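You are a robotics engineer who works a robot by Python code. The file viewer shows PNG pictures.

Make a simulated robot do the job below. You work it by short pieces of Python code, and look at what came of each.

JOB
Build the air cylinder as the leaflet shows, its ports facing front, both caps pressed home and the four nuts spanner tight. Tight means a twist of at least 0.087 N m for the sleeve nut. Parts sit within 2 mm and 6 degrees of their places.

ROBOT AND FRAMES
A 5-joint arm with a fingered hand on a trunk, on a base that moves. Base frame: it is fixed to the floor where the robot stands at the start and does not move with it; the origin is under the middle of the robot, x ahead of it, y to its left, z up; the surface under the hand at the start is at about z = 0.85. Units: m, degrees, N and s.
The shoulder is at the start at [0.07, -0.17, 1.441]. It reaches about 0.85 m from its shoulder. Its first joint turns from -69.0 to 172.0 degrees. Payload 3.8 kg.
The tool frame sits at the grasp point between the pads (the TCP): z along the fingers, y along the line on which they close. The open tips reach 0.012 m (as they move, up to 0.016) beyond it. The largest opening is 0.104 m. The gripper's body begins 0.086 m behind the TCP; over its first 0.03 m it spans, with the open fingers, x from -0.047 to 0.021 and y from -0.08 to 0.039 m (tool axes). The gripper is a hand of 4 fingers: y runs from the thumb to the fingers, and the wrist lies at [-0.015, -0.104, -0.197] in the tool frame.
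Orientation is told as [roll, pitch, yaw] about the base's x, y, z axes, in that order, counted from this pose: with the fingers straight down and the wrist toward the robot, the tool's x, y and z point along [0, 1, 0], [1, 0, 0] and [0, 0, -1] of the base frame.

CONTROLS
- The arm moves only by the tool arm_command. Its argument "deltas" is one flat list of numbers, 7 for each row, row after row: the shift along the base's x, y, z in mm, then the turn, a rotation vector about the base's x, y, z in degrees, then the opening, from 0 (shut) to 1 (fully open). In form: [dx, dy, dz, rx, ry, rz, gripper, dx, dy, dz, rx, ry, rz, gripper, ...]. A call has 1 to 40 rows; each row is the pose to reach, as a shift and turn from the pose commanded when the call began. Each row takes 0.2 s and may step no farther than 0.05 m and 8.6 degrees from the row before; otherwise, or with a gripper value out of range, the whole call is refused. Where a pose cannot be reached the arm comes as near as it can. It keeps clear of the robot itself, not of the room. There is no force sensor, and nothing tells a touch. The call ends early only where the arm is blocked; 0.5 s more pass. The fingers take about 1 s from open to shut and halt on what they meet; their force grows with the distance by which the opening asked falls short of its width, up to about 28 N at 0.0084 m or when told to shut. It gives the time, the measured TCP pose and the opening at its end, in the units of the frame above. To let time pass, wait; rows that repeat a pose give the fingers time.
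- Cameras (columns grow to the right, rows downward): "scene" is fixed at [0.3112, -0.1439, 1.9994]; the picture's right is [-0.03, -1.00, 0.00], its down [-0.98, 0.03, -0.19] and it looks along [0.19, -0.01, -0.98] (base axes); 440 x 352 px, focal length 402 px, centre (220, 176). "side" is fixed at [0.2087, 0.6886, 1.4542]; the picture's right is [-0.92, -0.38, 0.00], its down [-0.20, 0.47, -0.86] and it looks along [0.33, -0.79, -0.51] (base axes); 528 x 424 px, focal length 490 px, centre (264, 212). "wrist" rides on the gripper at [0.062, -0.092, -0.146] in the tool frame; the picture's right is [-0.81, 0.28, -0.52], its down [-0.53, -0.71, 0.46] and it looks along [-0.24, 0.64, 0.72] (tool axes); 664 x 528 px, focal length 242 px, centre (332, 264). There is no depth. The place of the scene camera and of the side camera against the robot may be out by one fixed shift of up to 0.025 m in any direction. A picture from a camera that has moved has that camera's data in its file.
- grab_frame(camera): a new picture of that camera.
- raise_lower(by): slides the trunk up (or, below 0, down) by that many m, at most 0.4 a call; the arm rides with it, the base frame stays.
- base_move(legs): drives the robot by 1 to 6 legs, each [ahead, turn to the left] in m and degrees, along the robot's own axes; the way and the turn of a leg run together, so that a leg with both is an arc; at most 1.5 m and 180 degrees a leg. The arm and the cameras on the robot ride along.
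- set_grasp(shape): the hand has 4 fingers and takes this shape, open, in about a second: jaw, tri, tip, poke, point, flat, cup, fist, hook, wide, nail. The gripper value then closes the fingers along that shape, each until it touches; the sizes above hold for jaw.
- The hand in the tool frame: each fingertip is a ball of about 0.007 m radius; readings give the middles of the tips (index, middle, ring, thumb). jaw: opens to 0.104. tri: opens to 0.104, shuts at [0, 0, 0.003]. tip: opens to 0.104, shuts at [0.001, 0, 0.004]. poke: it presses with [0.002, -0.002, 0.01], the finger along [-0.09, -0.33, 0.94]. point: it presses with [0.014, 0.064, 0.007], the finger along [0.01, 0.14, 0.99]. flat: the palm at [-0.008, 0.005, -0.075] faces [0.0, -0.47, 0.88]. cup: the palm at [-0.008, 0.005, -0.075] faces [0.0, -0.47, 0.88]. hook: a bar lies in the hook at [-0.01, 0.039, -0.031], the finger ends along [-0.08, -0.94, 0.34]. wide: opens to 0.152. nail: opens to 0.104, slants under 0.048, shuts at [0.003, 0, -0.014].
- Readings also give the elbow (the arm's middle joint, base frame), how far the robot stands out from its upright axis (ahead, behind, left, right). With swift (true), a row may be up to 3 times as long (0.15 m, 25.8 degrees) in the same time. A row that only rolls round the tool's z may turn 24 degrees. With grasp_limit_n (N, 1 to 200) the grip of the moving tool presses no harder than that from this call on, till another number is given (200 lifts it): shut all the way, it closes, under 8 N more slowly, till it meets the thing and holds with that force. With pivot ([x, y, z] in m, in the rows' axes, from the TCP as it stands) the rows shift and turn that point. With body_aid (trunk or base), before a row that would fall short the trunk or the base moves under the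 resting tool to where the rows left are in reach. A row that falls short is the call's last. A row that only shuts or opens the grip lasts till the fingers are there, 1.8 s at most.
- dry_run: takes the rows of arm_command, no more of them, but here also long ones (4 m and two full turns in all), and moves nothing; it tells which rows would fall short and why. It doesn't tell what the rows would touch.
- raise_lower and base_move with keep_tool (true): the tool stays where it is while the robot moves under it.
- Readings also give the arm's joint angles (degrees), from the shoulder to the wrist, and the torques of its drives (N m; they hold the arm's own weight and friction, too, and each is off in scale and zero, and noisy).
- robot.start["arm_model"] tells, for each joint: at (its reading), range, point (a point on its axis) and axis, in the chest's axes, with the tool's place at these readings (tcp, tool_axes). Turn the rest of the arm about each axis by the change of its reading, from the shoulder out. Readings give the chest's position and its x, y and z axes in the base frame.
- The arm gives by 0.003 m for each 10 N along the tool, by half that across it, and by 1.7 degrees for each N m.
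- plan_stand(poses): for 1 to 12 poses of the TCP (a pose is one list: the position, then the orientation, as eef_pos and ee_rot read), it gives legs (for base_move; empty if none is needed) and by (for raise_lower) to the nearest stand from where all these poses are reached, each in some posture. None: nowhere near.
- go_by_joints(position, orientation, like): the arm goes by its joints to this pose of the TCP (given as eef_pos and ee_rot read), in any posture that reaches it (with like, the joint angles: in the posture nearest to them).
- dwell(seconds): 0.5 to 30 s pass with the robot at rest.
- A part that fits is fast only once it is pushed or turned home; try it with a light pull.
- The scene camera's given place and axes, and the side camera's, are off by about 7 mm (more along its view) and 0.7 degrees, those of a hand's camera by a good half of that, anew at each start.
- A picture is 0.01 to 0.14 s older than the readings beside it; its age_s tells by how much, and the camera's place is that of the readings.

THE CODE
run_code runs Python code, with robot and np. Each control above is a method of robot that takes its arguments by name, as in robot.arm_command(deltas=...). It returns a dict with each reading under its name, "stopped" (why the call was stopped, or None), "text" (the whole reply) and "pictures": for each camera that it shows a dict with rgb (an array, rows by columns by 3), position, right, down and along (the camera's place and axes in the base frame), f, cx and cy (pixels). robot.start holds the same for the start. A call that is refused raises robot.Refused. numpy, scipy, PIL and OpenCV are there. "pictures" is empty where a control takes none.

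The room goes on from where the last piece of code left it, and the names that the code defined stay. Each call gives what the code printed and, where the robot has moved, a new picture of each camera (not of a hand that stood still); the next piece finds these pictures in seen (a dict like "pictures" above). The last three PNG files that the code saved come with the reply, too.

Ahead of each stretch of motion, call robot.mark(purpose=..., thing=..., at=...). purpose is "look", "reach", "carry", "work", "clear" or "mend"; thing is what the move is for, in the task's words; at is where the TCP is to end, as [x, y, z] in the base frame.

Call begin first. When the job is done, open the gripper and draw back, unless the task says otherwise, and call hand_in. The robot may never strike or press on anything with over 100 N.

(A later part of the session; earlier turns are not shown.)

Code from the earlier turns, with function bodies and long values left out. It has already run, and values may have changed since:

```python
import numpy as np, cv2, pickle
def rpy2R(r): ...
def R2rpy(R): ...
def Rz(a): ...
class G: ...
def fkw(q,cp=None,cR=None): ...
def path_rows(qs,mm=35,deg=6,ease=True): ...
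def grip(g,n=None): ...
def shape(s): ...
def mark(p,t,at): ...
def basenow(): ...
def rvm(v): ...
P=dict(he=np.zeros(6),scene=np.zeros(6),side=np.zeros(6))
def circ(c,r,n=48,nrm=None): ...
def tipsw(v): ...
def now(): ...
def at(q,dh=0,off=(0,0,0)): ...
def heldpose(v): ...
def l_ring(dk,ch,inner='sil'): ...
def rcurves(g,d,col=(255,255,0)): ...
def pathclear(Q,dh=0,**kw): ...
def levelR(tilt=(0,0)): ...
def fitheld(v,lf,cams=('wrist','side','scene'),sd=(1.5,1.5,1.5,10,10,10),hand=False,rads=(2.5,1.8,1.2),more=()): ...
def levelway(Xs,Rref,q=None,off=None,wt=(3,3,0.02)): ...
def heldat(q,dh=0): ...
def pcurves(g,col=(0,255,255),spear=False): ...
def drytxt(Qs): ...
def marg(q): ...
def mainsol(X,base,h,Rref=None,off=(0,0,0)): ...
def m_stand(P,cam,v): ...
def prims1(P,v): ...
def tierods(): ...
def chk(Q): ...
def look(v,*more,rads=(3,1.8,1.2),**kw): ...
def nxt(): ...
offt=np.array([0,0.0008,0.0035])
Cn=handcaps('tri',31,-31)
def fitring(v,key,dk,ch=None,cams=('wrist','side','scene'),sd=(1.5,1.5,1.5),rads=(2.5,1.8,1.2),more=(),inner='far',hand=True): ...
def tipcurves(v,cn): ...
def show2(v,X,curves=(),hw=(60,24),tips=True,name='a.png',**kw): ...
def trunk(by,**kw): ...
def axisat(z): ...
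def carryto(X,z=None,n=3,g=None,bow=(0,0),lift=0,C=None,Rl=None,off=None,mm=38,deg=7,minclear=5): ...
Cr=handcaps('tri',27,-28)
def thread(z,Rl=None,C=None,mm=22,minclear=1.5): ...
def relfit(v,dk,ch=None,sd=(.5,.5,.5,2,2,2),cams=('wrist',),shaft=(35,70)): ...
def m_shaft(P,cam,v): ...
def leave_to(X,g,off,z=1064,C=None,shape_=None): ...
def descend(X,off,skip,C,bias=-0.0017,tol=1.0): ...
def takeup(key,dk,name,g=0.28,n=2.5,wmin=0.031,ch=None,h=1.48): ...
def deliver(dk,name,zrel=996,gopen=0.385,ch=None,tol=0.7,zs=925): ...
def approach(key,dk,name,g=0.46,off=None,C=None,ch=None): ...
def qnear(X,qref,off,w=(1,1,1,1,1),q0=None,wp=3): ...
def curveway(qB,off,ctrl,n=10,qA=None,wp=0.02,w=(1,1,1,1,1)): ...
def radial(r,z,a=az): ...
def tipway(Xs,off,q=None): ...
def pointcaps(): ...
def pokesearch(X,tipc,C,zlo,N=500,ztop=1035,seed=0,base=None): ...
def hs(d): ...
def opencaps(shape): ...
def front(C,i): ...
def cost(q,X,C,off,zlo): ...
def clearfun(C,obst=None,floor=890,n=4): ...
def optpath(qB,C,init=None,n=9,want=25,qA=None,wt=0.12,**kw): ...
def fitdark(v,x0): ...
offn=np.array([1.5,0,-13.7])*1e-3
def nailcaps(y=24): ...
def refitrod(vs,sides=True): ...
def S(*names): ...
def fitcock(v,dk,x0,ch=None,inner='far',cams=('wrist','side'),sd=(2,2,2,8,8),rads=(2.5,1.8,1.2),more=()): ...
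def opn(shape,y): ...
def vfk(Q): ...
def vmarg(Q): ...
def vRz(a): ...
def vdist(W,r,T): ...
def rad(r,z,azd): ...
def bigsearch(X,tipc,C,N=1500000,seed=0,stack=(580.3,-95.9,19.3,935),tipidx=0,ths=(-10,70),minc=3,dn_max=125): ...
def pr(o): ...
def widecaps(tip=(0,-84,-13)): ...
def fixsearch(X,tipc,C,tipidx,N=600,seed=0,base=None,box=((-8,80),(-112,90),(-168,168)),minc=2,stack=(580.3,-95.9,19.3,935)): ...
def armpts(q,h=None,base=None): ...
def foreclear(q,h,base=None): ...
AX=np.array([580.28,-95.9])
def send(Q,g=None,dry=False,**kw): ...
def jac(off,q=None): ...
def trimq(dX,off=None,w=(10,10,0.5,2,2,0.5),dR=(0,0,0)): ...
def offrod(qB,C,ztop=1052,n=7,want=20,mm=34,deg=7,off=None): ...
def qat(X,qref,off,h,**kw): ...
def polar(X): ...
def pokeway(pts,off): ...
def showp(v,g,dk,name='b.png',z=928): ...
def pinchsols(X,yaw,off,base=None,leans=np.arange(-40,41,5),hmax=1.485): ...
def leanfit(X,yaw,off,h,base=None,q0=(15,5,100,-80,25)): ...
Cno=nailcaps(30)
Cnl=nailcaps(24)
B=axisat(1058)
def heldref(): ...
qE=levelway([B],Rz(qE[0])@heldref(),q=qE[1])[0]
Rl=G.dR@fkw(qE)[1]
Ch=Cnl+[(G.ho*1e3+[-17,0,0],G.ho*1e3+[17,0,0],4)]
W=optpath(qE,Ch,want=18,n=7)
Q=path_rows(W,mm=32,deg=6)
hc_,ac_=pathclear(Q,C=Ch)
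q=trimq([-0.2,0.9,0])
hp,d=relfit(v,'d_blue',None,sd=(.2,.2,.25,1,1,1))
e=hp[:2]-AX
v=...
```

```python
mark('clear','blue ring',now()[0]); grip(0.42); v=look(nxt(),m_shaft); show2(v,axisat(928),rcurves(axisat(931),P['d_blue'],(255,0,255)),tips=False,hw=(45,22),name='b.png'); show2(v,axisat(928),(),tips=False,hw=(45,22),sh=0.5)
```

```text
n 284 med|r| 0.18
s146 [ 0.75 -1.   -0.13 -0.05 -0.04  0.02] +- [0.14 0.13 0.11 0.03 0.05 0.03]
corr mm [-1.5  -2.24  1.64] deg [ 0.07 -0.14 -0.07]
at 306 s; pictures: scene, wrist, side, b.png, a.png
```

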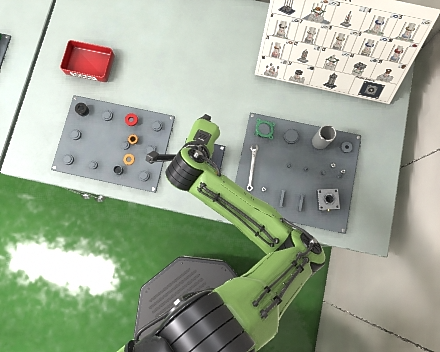

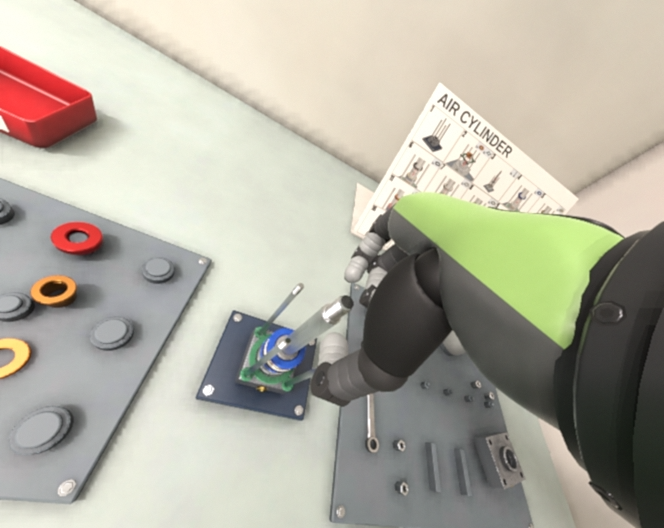

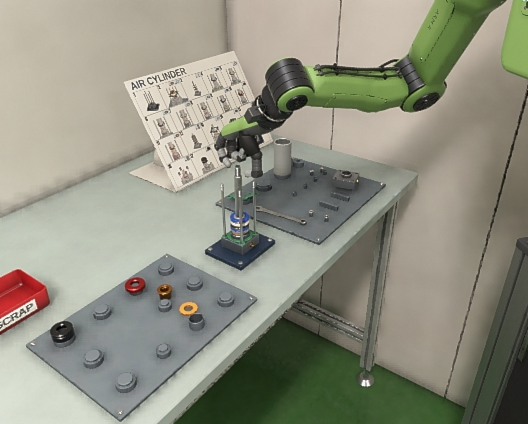

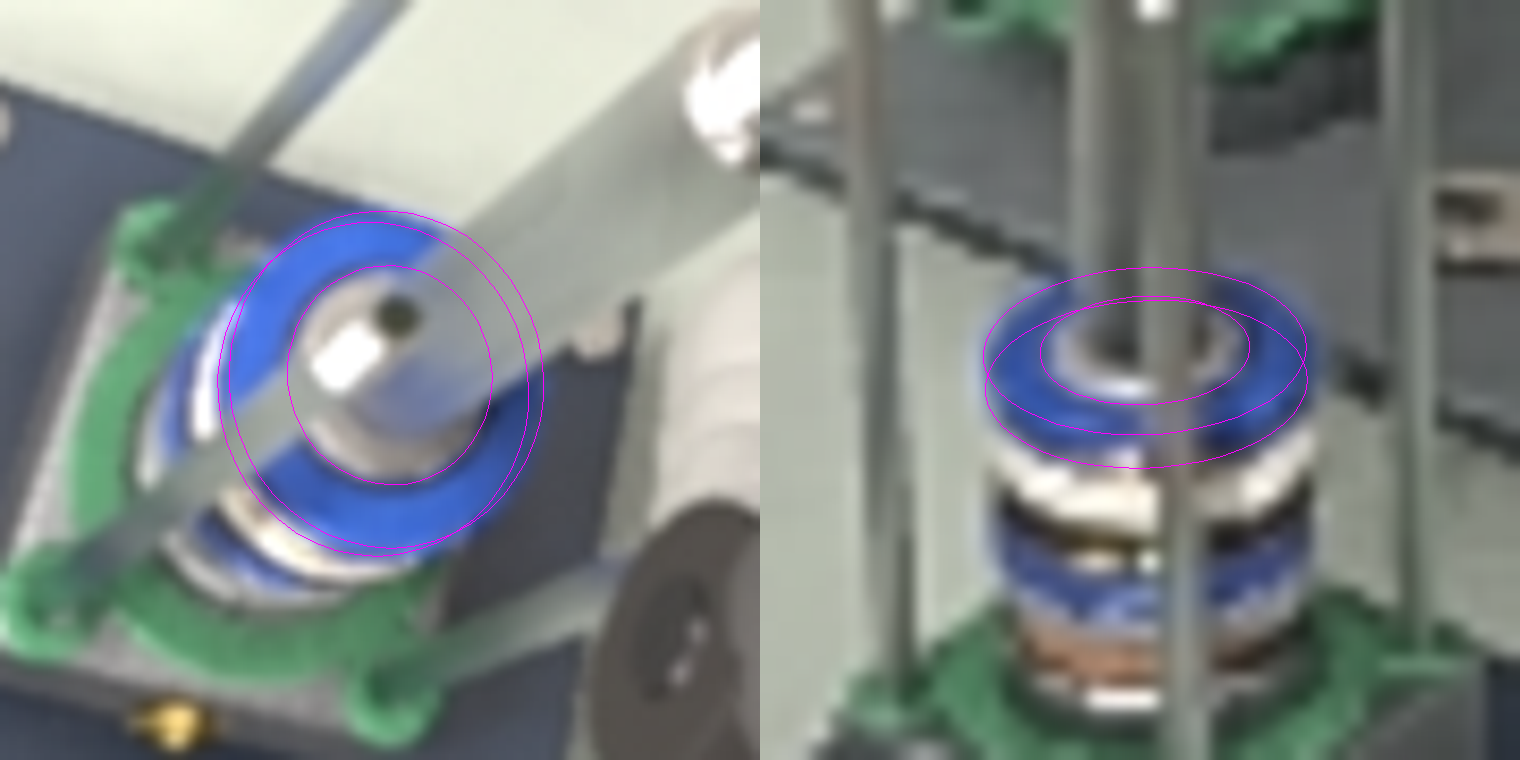

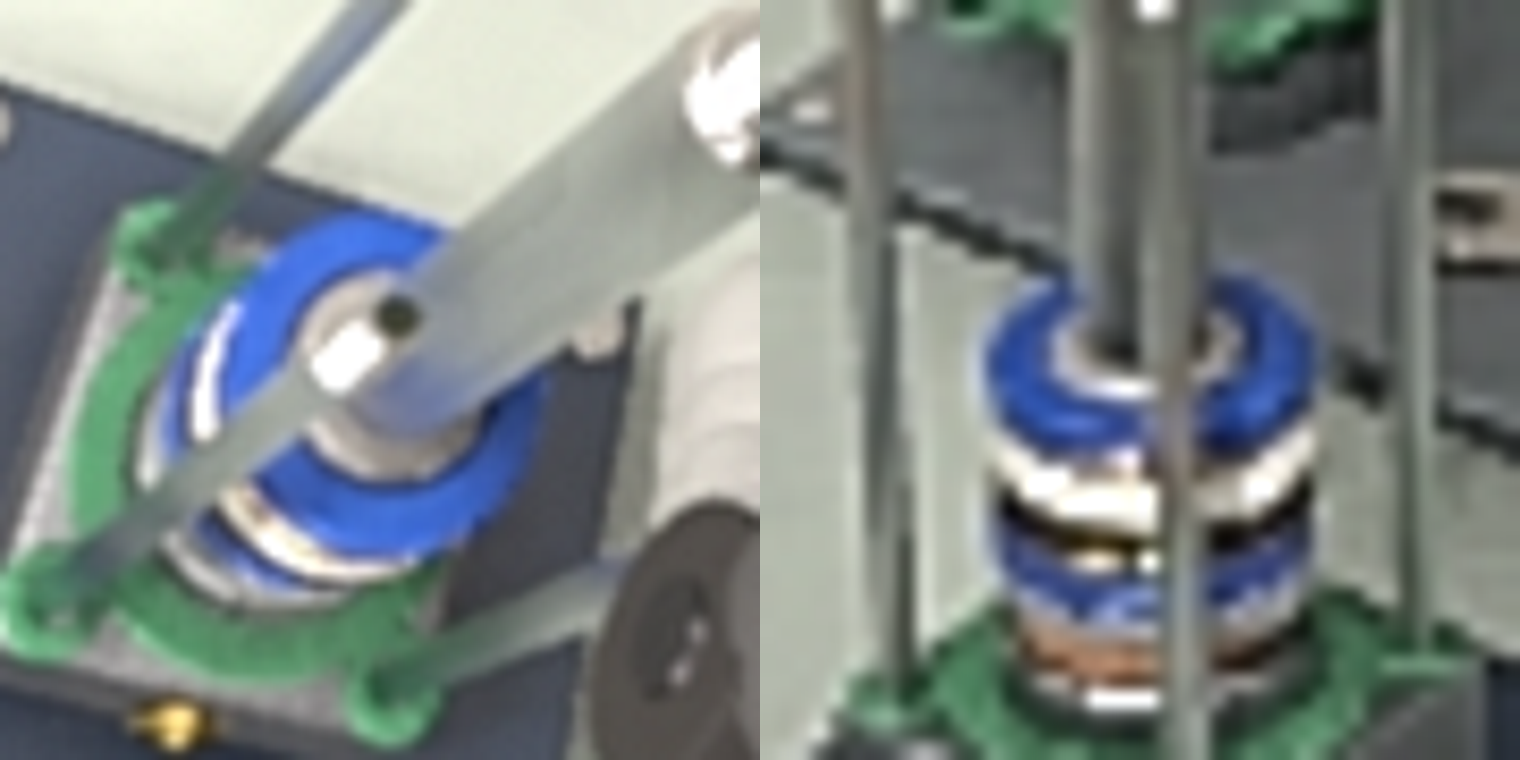

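```python
X0=P['c_red']; print(X0,P['e_red']); P['d_red2']=np.array(P['e_red'])
G.dp=np.array([-0.3,-2.8,1.0])*1e-3; G.dR=np.eye(3)
qB=mainsol(np.r_[X0[:2],1000]-G.dp*1e3,basenow(),G.hc,off=offt)[1]
W=optpath(qB,Cno,want=20,n=8); Q=path_rows(W,mm=35,deg=7); hc_,ac_=pathclear(Q,C=Cno); print((np.array([at(q,0,offn) for q in Q])*1e3).round(0),[round(clearfun(Cno)(q).min(),1) for q in Q])
if hc_>1 and ac_>10 and chk(Q):
    mark('reach','red ring',X0*1e-3+[0,0,0.0035]); send(Q); shape('tri'); G.skip=('red',); v=look(nxt())
    fitring(v,'c_red','d_red2',None,cams=('wrist','side','scene')); show2(v,X0,rcurves(P['c_red'],P['d_red2'],(0,255,255)),tips=False); print(at(G.q,0,offt)*1e3)
```

```text
[700.1551 111.5697 873.1487] [18.2583  8.2843  7.7822]
hand (3.7, 5, 4) low 1007.4 arm (74, 'wrist', 'cage')
[[ 593.  -91. 1046.]
 [ 615.  -76. 1056.]
 [ 635.  -50. 1052.]
 [ 647.  -21. 1037.]
 [ 659.    8. 1024.]
 [ 672.   40. 1017.]
 [ 685.   72. 1015.]
 [ 695.  100. 1016.]
 [ 699.  113. 1017.]] [np.float64(3.7), np.float64(19.4), np.float64(41.7), np.float64(53.1), np.float64(73.1), np.float64(104.6), np.float64(117.4), np.float64(118.7), np.float64(120.0)]
n 137 med|r| 0.13
s147 [ 0.54 -1.19 -0.34 -0.08 -0.06 -0.01] +- [0.22 0.24 0.15 0.06 0.08 0.05]
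corr mm [-1.32 -2.11  1.64] deg [ 0.05  0.07 -0.26]
n 112 med|r| 0.24
c_red [699.61 112.12 873.95] +- [0.18 0.14 0.32]
[ 699.1521  112.1779 1000.6539]
at 310 s; pictures: scene, wrist, side, a.png
```

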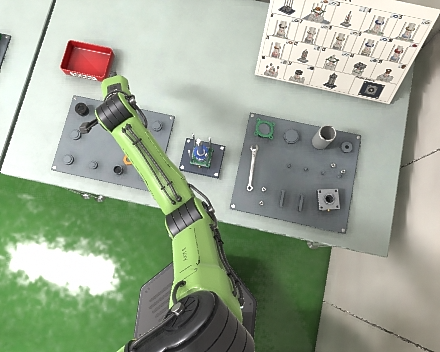

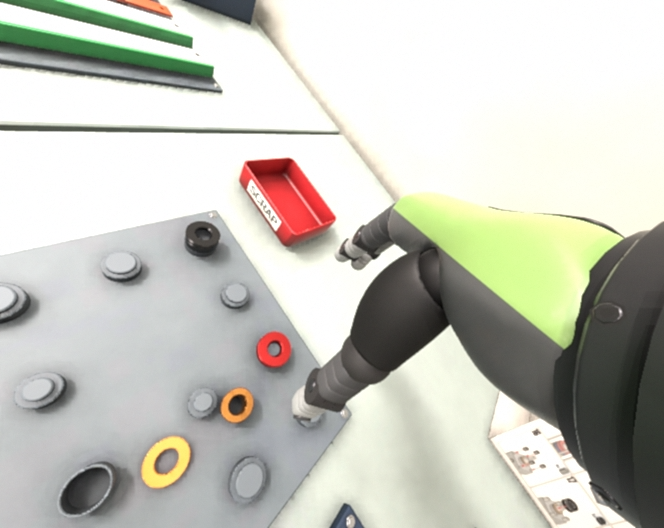

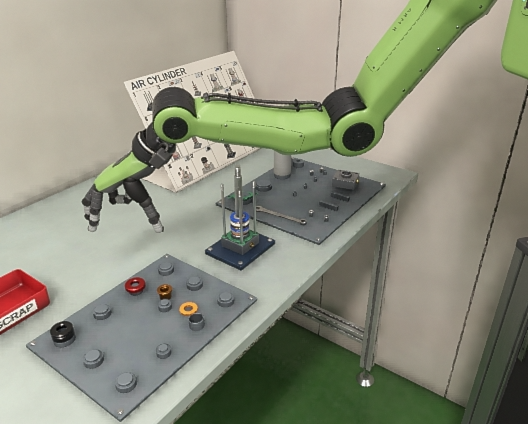

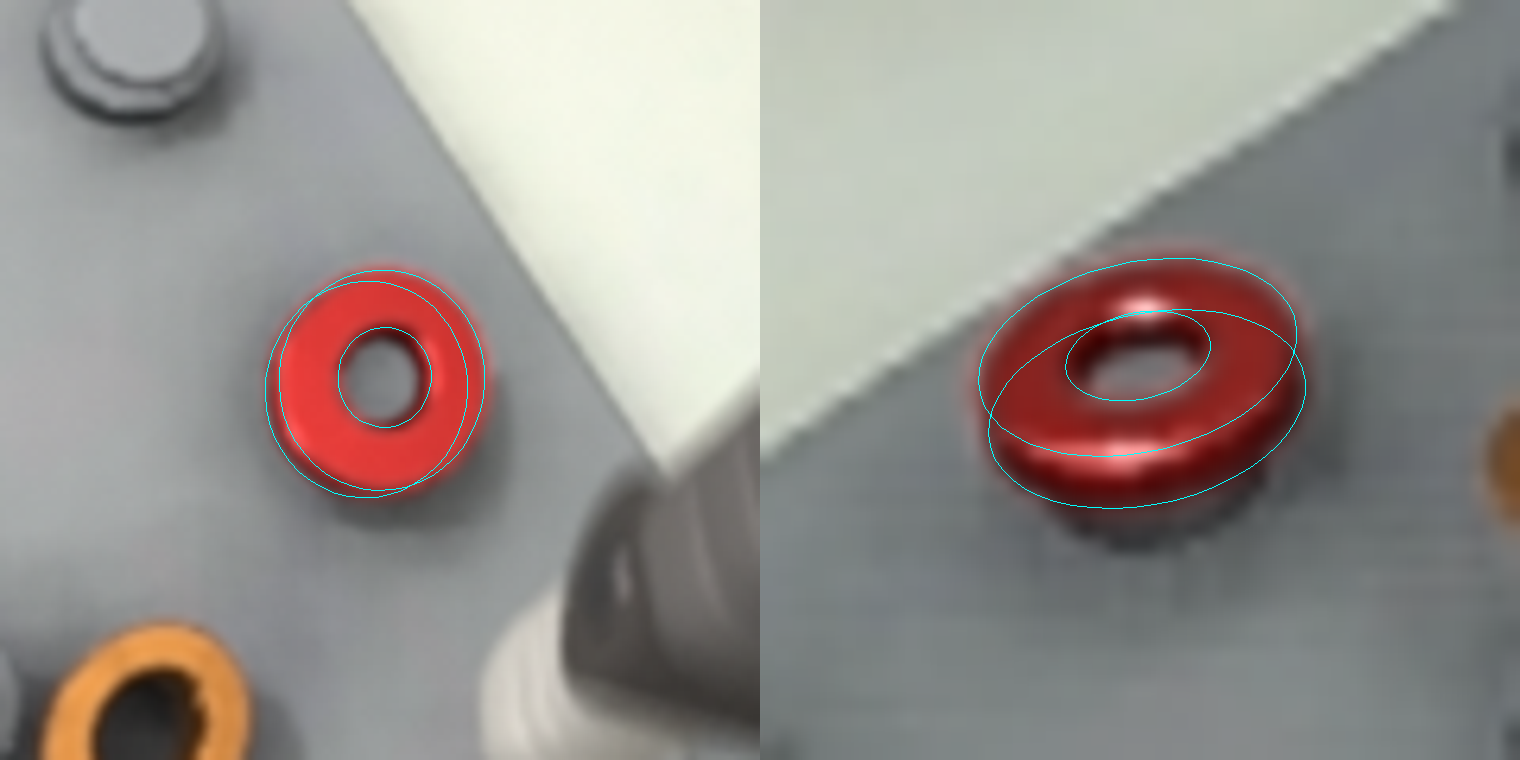

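```python
offt=np.array([0,-0.3,3.3])*1e-3; X0=np.array([700.0,111.8,872.8]); P['c_red']=X0.copy(); P['d_red2']=np.array([18.8,8.4,7.4])
W=levelway([np.r_[X0[:2]-[0,0.3],z] for z in (985,960)],rpy2R([0,0,R2rpy(now()[1])[2]]),off=offt); Q=path_rows(W,mm=18); print(len(Q),Q[-1])
send(Q,0.46); v=look(nxt()); print(at(G.q,0,offt)*1e3)
if descend(X0,offt,('red',),Cn,tol=1.5):
    v=look(nxt()); fitring(v,'c_red','d_red2',None,cams=('wrist','side'),sd=(1,1,.5)); e=(now()[0]+now()[1]@offt)*1e3-P['c_red']; print('tips - ring',e.round(2),tipsw(v)[:,2]*1e3)
    show2(v,X0,rcurves(P['c_red'],P['d_red2'],(0,255,255)))
```

```text
4 [ 24.2278  12.1189  69.5385 -58.6672  18.4455]
n 130 med|r| 0.11
s148 [ 0.05 -0.68  0.07 -0.01 -0.01 -0.07] +- [0.17 0.19 0.13 0.05 0.07 0.05]
corr mm [-1.38 -2.9   1.86] deg [ 0.1   0.18 -0.4 ]
[699.9093 110.7202 960.2226]
[(5.4, 'bush', 10), (5.7, 'ltray', 3)] (48, 'fore', 'cage') ((114.4, 1, 16), 865.2)
n 95 med|r| 0.14
s149 [ 0.38 -0.93 -0.32 -0.06 -0.11 -0.06] +- [0.06 0.11 0.09 0.04 0.07 0.05]
corr mm [-0.75 -2.91  2.25] deg [ 0.17 -0.21 -0.39]
n 72 med|r| 0.24
c_red [700.26 111.37 872.93] +- [0.22 0.13 0.28]
tips - ring [ 0.3  -0.66 -1.44] [871.0505 870.5421 930.1329 871.3128]
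at 314 s; pictures: scene, wrist, side, a.png
```

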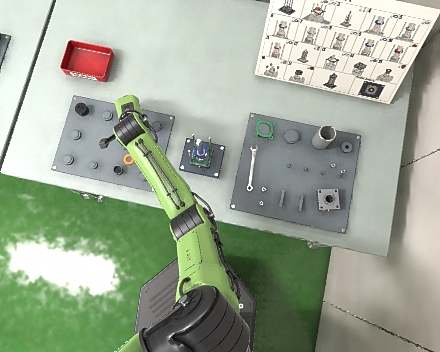

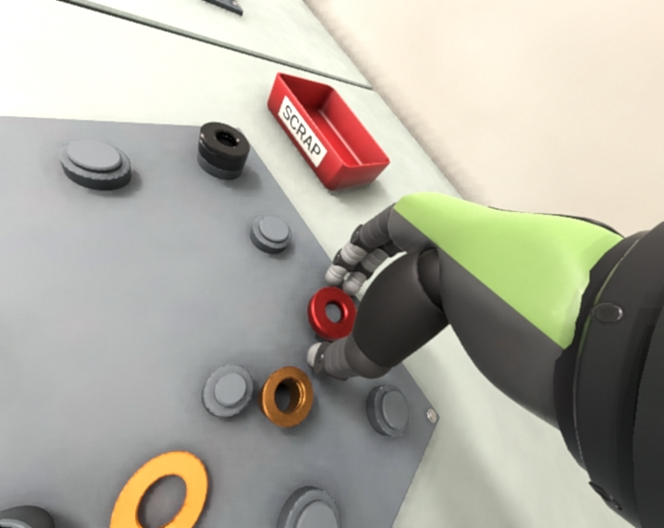

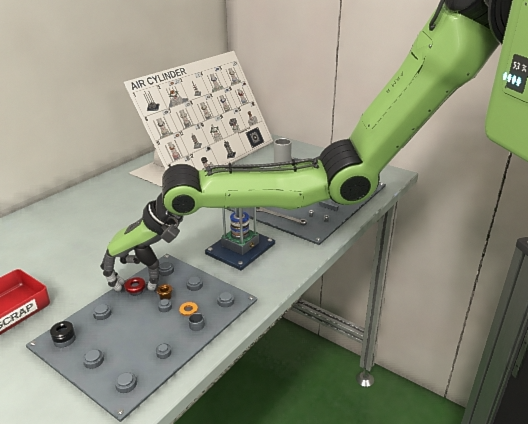

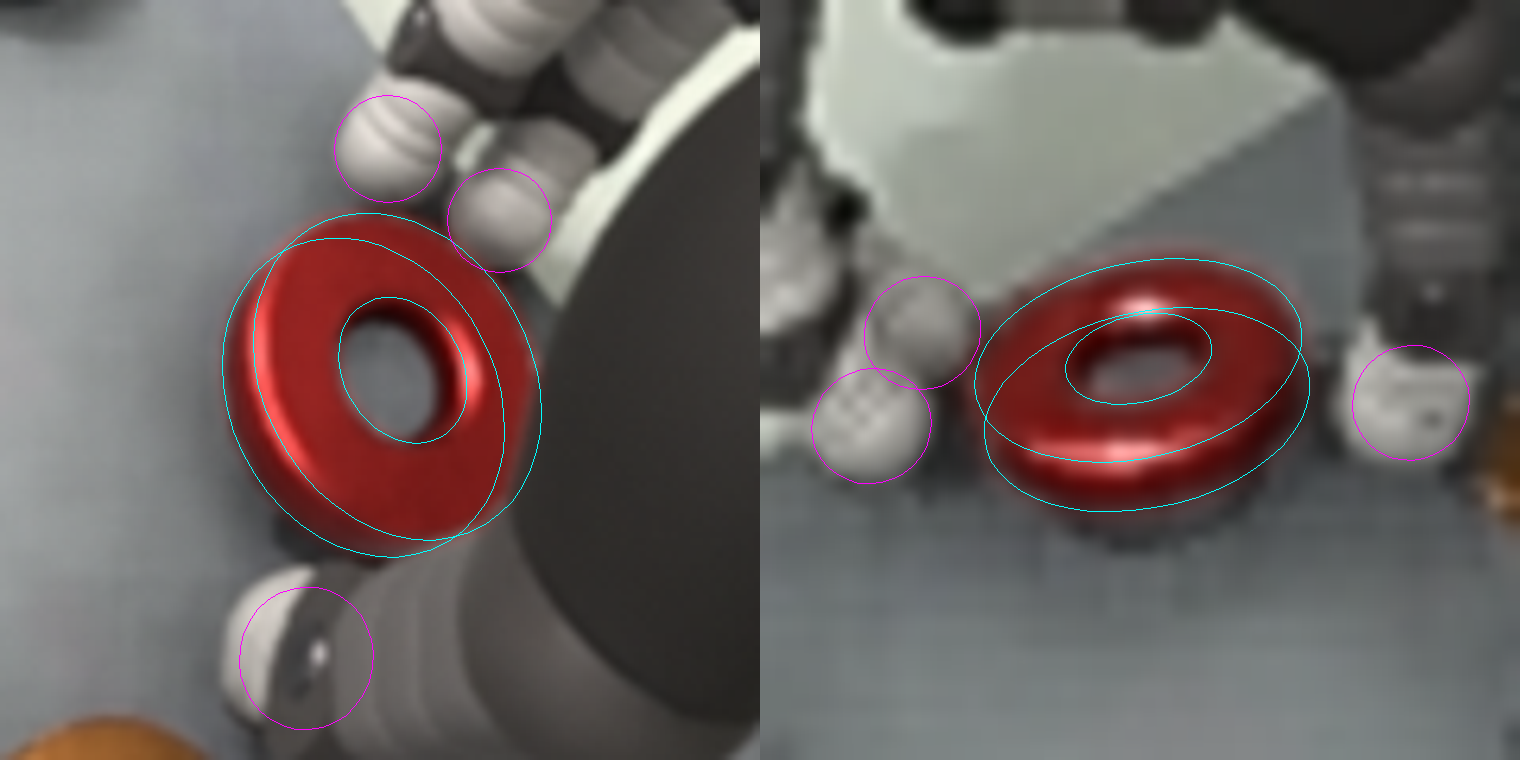

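```python
ok=takeup('red','d_red2','red ring',g=0.27,n=4); print(ok)
```

```text
[  9.2  23.2   3.9  -9.1  21.8   4.1   0.1 -24.8   2.4] 0.0317
n 97 med|r| 0.13
s150 [ 0.03 -0.97 -0.19 -0.07 -0.07 -0.04] +- [0.06 0.11 0.09 0.04 0.07 0.05]
corr mm [-1.43 -2.84  1.85] deg [ 0.16 -0.15 -0.36]
n 77 med|r| 0.16
t5 [699.63 111.46 872.98   1.6    1.07] +- [0.25 0.13 0.32 0.9  0.67]
[  9.2  23.2   3.9  -9.1  21.8   4.1   0.1 -24.8   2.4] 0.0316
n 134 med|r| 0.18
s151 [-0.68 -1.04 -0.35 -0.16 -0.03 -0.09] +- [0.2  0.22 0.14 0.06 0.08 0.05]
corr mm [-1.16 -1.62  0.99] deg [ 0.1  -0.16 -0.35]
n 75 med|r| 0.11
ih [ 1.8  -0.89  0.66 -0.93  0.16 -6.52] +- [0.2  0.21 0.31 0.86 0.77 1.6 ] pose [699.  113.6 984.4   6.6   1.8   0.4]
True
at 318 s; pictures: scene, wrist, side, b.png, a.png
```

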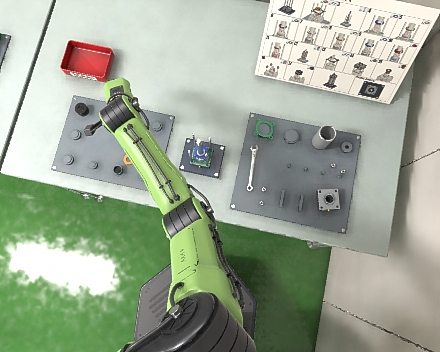

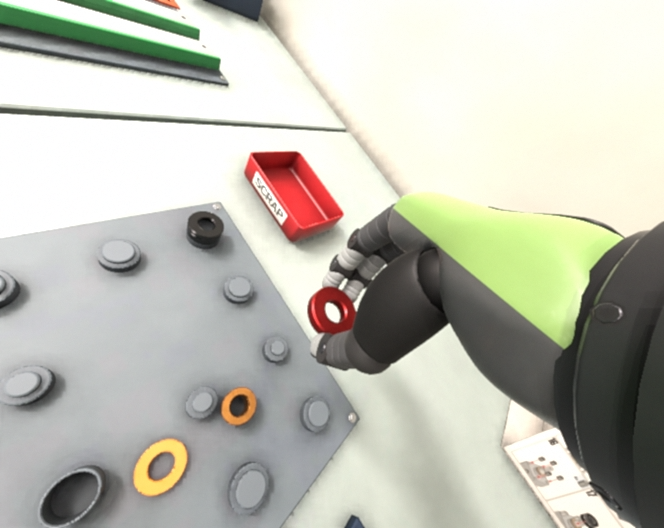

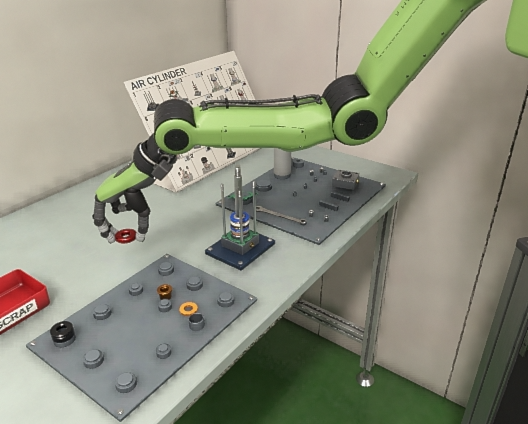

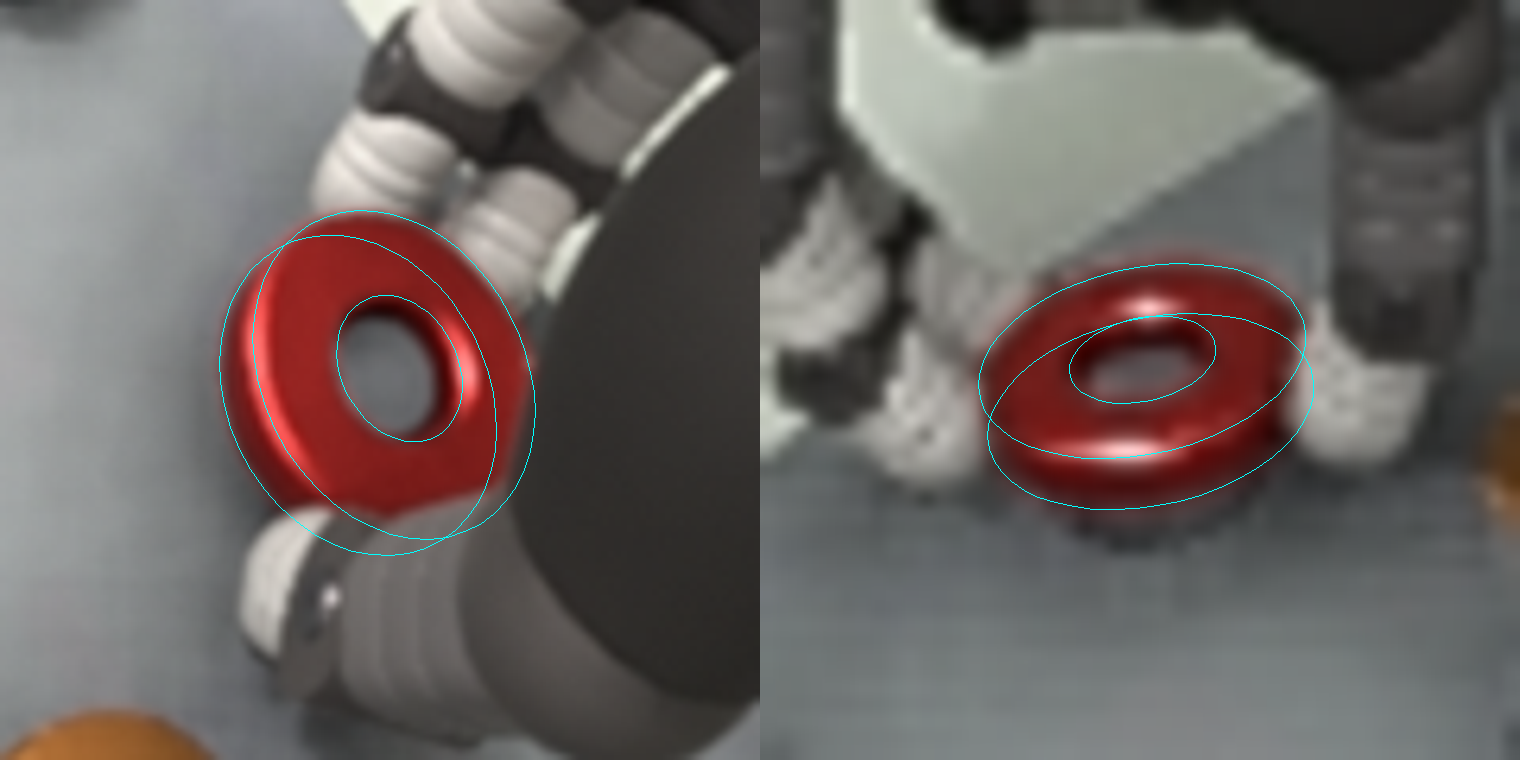

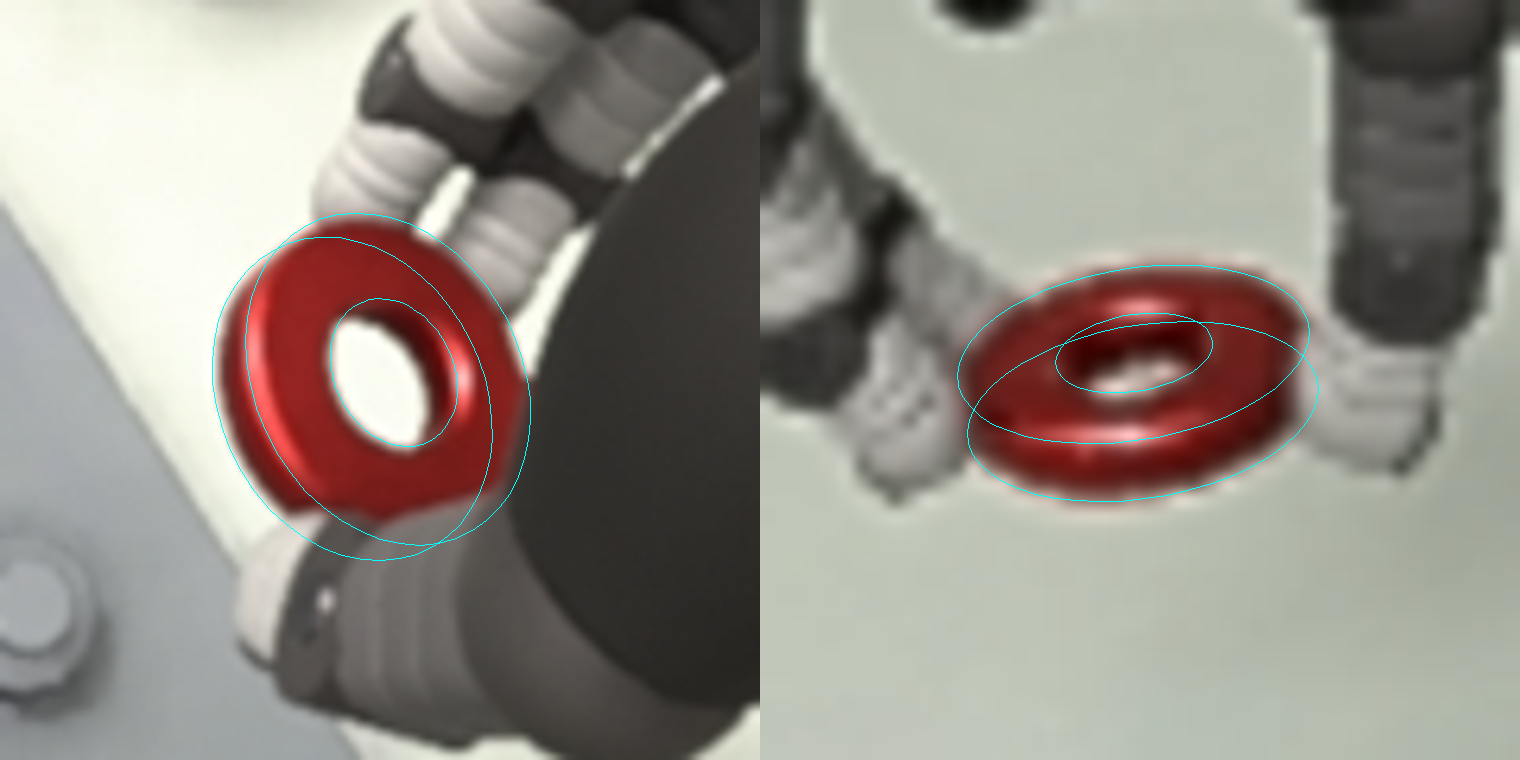

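```python
lib45=r'''
def heldref():
    R=levelR(); return Rz(-R2rpy(R)[2])@R
def over_rod(z,C,r=17,rr=4,want=18,g=None,n=7):
    G.dp=np.array([-0.9,-1.7,1.6])*1e-3; G.dR=rvm(np.array([0.1,-0.15,-0.1])); B=axisat(z)
    qE=mainsol(B-G.dp*1e3,basenow(),G.hc,Rref=heldref(),off=G.ho); qE=levelway([B],Rz(qE[0])@heldref(),q=qE[1])[0]
    Ch=C+[(G.ho*1e3+[-r,0,0],G.ho*1e3+[r,0,0],rr)]
    W=optpath(qE,Ch,want=want,n=n); Q=path_rows(W,mm=32,deg=6); hc_,ac_=pathclear(Q,C=Ch); print(heldat(Q[-1]).round(1),len(Q),'marg %.0f'%min(marg(q) for q in Q))
    if hc_>5 and ac_>10 and chk(Q): send(Q,g); return True
    print('NOT MOVED'); return False
'''
open('lib45.py','w').write(lib45); exec(lib45)
mark('carry','red ring',[0.58,-0.096,1.0])
if over_rod(1062,Cr):
    v=look(nxt(),m_shaft); fitheld(v,l_ring('d_red2',None,'far'),cams=('wrist','side'),sd=(.7,.7,.7,3,3,3),more=[(G.vup,'wrist'),(G.vup,'side')]); hp=heldpose(v)
    refitrod([v]); print(hp[:2]-axisat(hp[2])[:2])
    show2(v,hp-[0,0,15,0,0,0],rcurves(hp,P['d_red2'],(0,255,255))+[(circ(axisat(1046.3)*1e-3,0.0058),(255,255,0))],tips=False,hw=(70,30),name='b.png')
```

```text
hand (11.3, 5, 18) low 980.4 arm (104, 'wrist', 'cage')
[ 580.   -95.8 1062.     0.   -21.8] 10 marg 19
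n 307 med|r| 0.13
s152 [-0.36 -1.37 -0.37  0.04 -0.11  0.07] +- [0.15 0.14 0.15 0.03 0.04 0.02]
corr mm [-2.1  -1.8   1.94] deg [-0.02 -0.08 -0.11]
n 147 med|r| 0.16
ih [  1.49  -0.75   0.87  -0.79  -0.32 -12.08] +- [0.13 0.15 0.21 0.61 0.56 1.4 ] pose [ 578.9  -96.3 1062.1  -26.3   -0.5    0.5]
n 76 med|r| 0.24
rod [580.35 -95.92 907.27  -0.03  -0.12] at 1040 [ 580.08  -95.84 1040.  ] at 933 [580.3 -95.9 933. ]
[-1.1807 -0.4397]
at 320 s; pictures: scene, wrist, side, b.png
```

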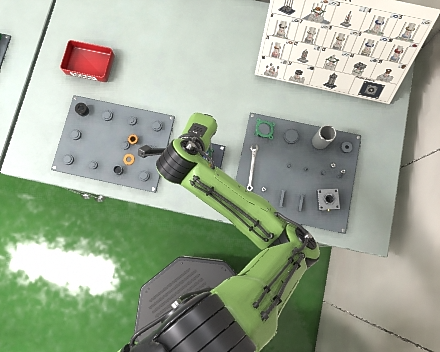

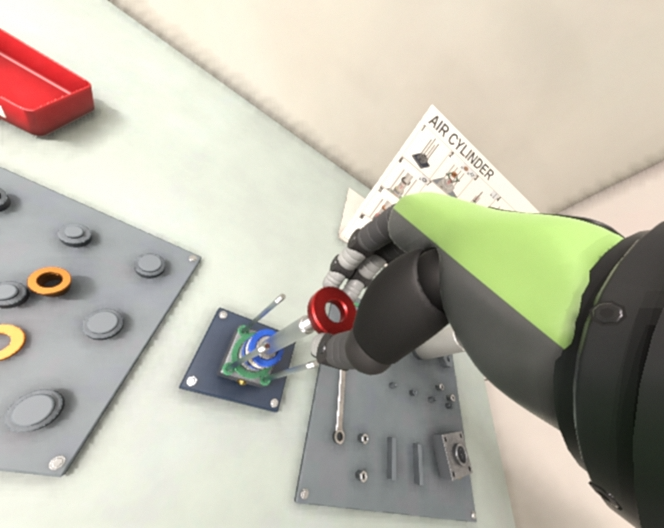

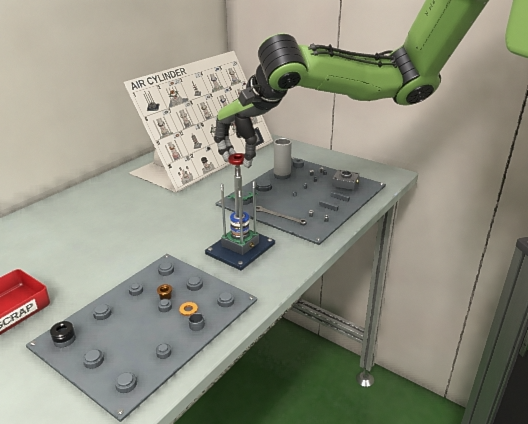

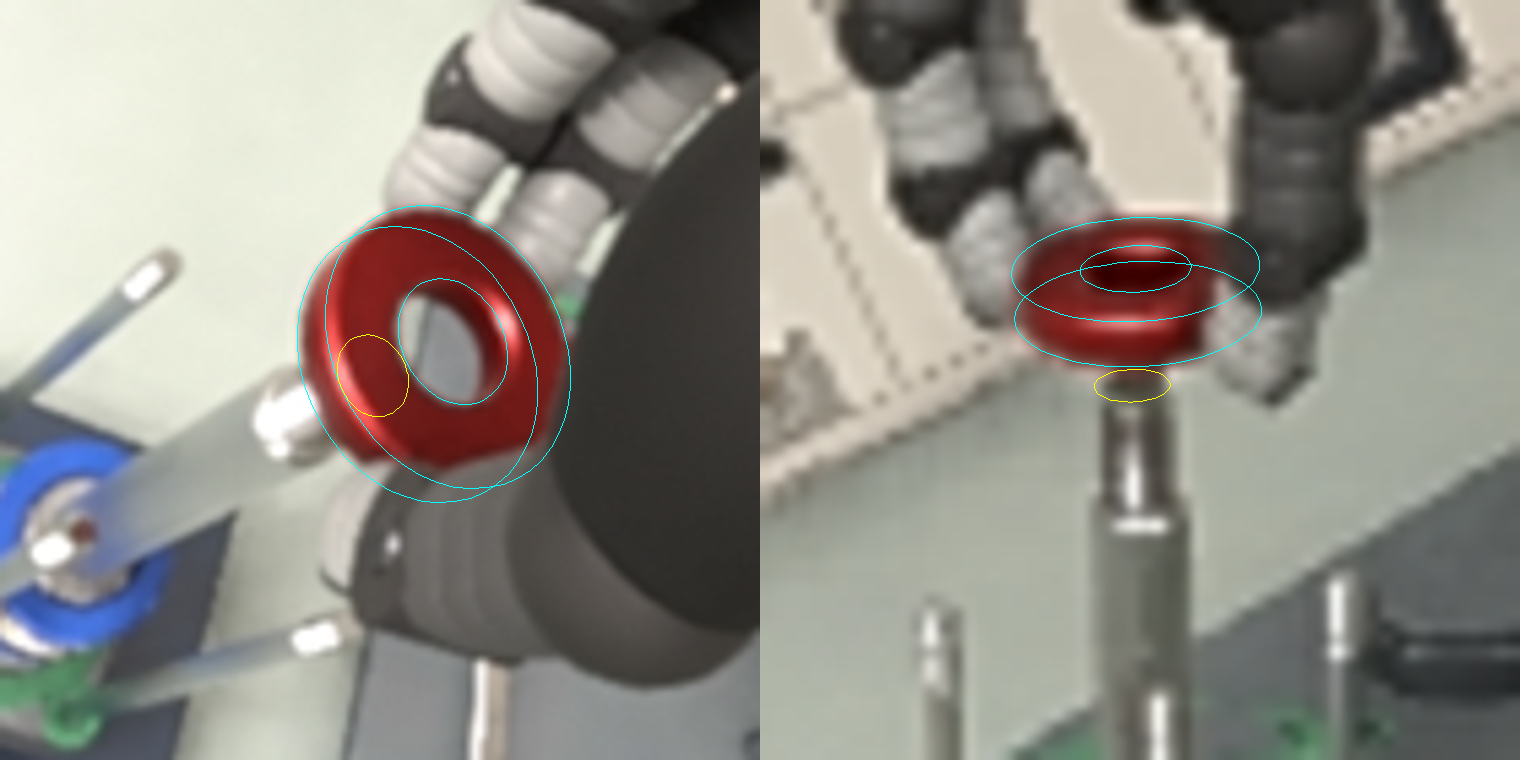

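```python
G.dp=G.dp+np.array([0.5,-0.5,0.0])*1e-3
if thread(1033,C=Cr,mm=14):
    v=look(nxt(),m_shaft); hp,d=relfit(v,'d_red2',None,sd=(.3,.3,.3,1,1,1)); print(G.lag)
    show2(v,hp,rcurves(hp,P['d_red2'],(0,255,255))+[(circ(axisat(1046.3)*1e-3,0.0058),(255,255,0)),(circ(axisat(1025.5)*1e-3,0.00785),(255,255,0))],tips=False,hw=(50,24),name='b.png')
```

```text
hand (12.8, 4, 9) low 1023.1 arm (87, 'wrist', 'cage')
[ 580.1  -95.8 1033.     0.   -15.9]
n 265 med|r| 0.14
s153 [ 0.03 -0.52  0.42 -0.04  0.02  0.03] +- [0.14 0.11 0.13 0.03 0.05 0.03]
corr mm [-1.26 -2.54  2.44] deg [-0.22 -0.04 -0.15]
n 32 med|r| 0.19
ih [  1.18  -0.83   0.96  -0.27   0.15 -12.09] +- [0.13 0.18 0.24 0.68 0.7  1.  ] pose [ 580.3  -96.4 1033.4  -20.4    0.4    0.5]
off axis [ 0.18 -0.51]
[-0.1 -0.1 -0.1  0.1 -0.1]
at 321 s; pictures: scene, wrist, side, b.png
```

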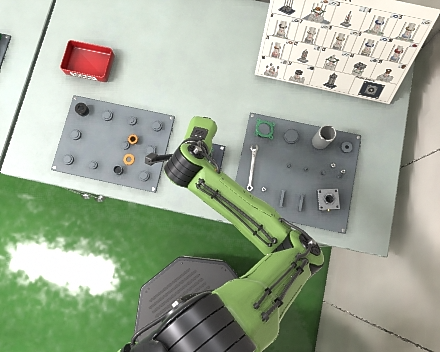

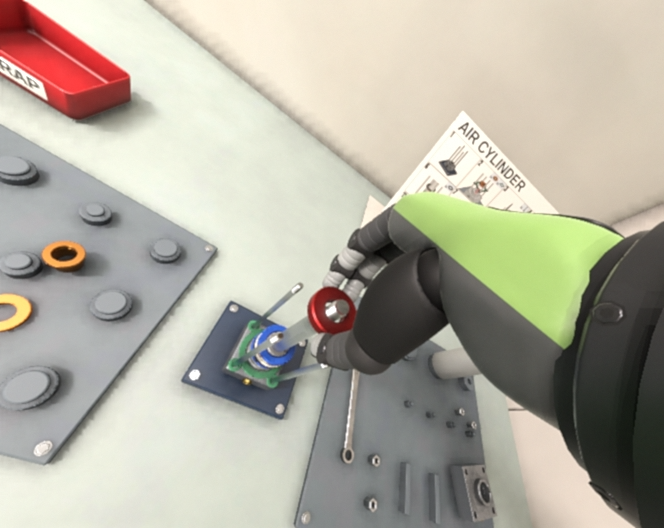

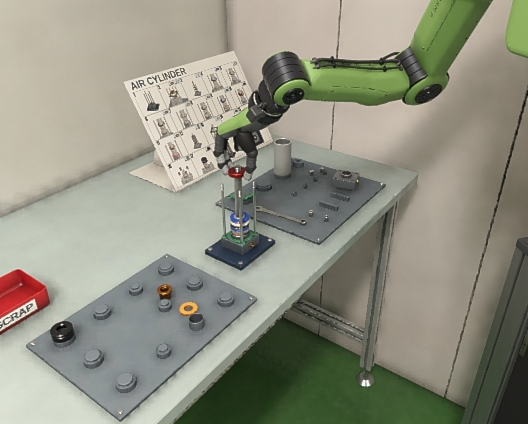

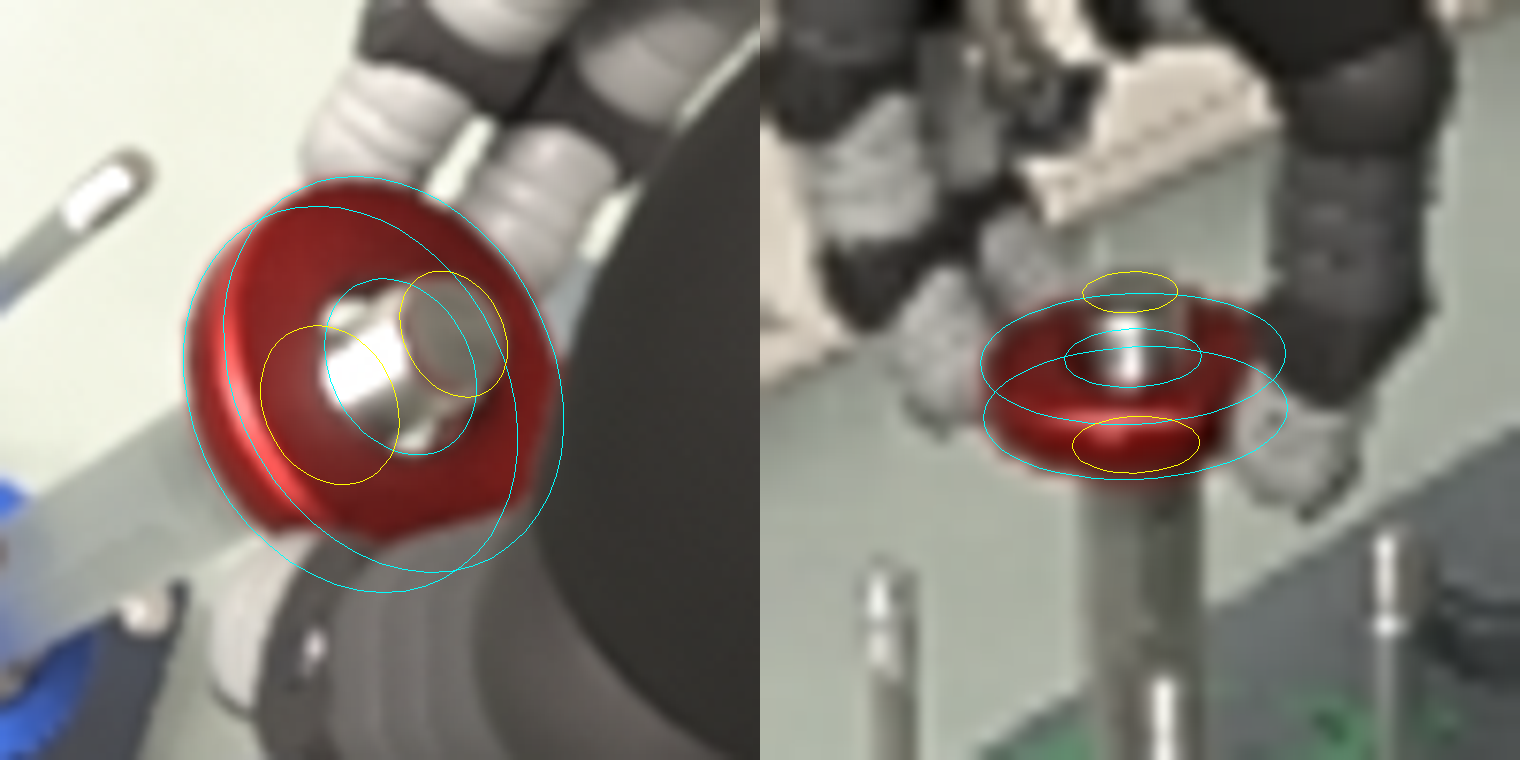

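```python
W=levelway([axisat(z) for z in (1031.2,1029,1026.5,1023.5)],levelR()); send(W)
v=look(nxt(),m_shaft); hp,d=relfit(v,'d_red2',None,sd=(.5,.5,1.5,3,3,1)); print(G.tips*1e3)
show2(v,hp,rcurves(hp,P['d_red2'],(0,255,255))+[(circ(axisat(1046.3)*1e-3,0.0058),(255,255,0)),(circ(axisat(1025.5)*1e-3,0.00785),(255,255,0))],tips=False,hw=(50,24),name='b.png')
```

```text
n 269 med|r| 0.15
s154 [ 0.13  0.31 -0.36 -0.08 -0.04 -0.01] +- [0.14 0.1  0.13 0.03 0.05 0.03]
corr mm [-1.21 -2.21  2.24] deg [ 0.19 -0.19 -0.27]
n 23 med|r| 0.16
ih [  1.01  -0.62   1.37   0.47   0.14 -12.09] +- [0.22 0.37 0.58 1.03 1.81 1.  ] pose [ 580.3  -95.7 1022.9  -16.6    0.5    0.6]
off axis [0.24 0.12]
[[  9.2  23.2   3.9]
 [ -9.1  21.8   4.1]
 [-25.2  -6.  -61.1]
 [  0.1 -24.8   2.4]]
at 322 s; pictures: scene, wrist, side, b.png
```

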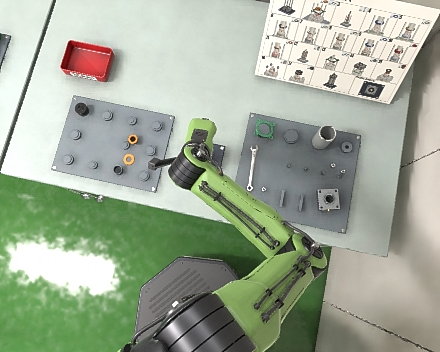

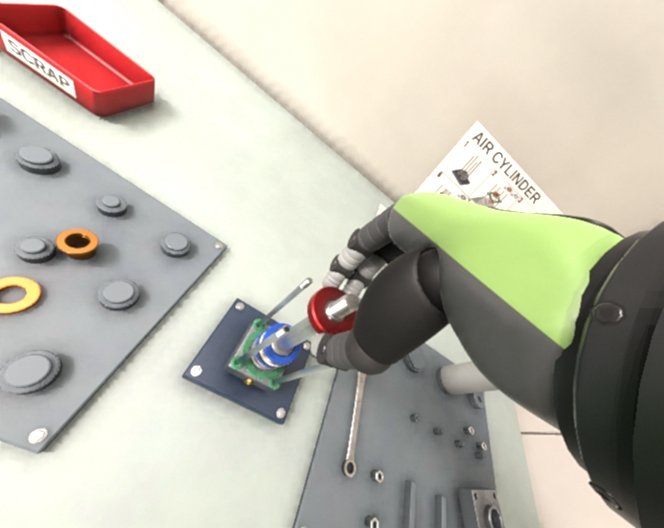

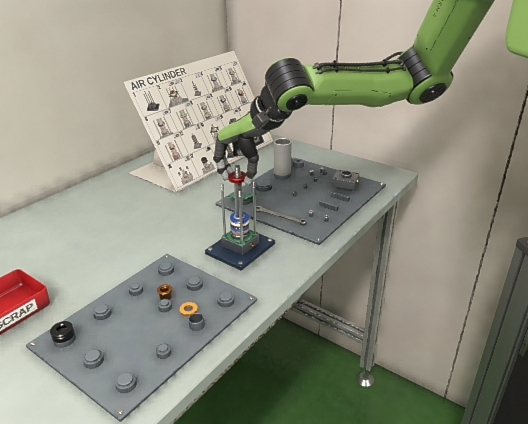

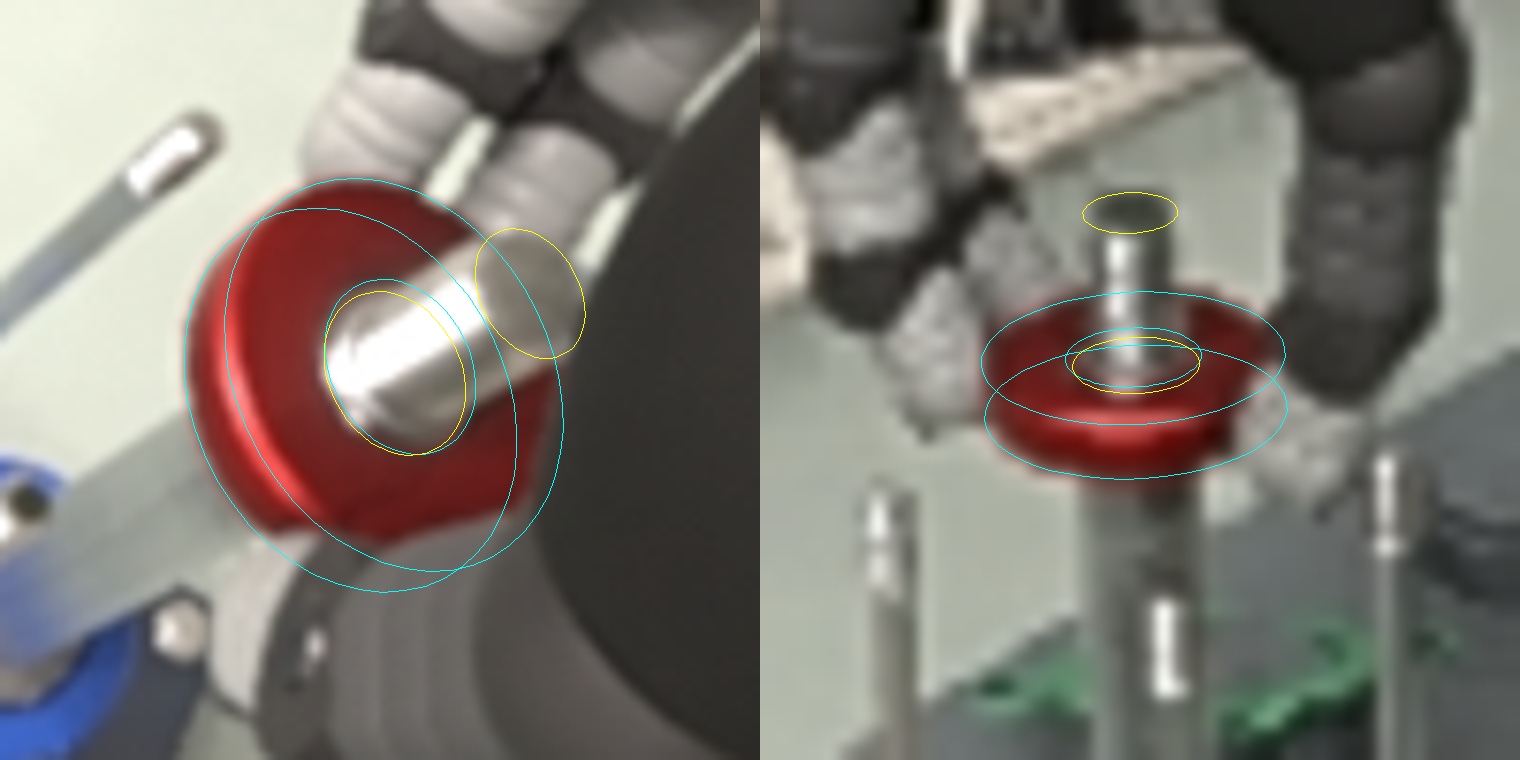

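```python
if thread(1002,C=Cr,mm=14):
    mark('clear','red ring',now()[0]); grip(0.385); v=look(nxt(),m_shaft)
    g=fitcock(v,'d_red2',[580.3,-95.9,937.5,0,0],sd=(1,1,3,5,5),inner=None)
    show2(v,axisat(935),rcurves(g,P['d_red2'],(0,255,255)),tips=False,hw=(45,22),name='b.png')
```

```text
hand (2.0, 0, 0) low 992.1 arm (56, 'wrist', 'cage')
[ 580.2  -95.9 1002.     0.    -6.1]
n 291 med|r| 0.13
s155 [ 0.23 -0.49 -0.08  0.05 -0.03 -0.01] +- [0.12 0.08 0.11 0.02 0.05 0.03]
corr mm [-0.69 -2.87  2.07] deg [ 0.23 -0.18 -0.27]
n 38 med|r| 0.43
[580.2 -94.4 938.8 -11.8   3.1] tilt 12.2 low az 75 off [-0.1  1.5]
at 324 s; pictures: scene, wrist, side, b.png
```

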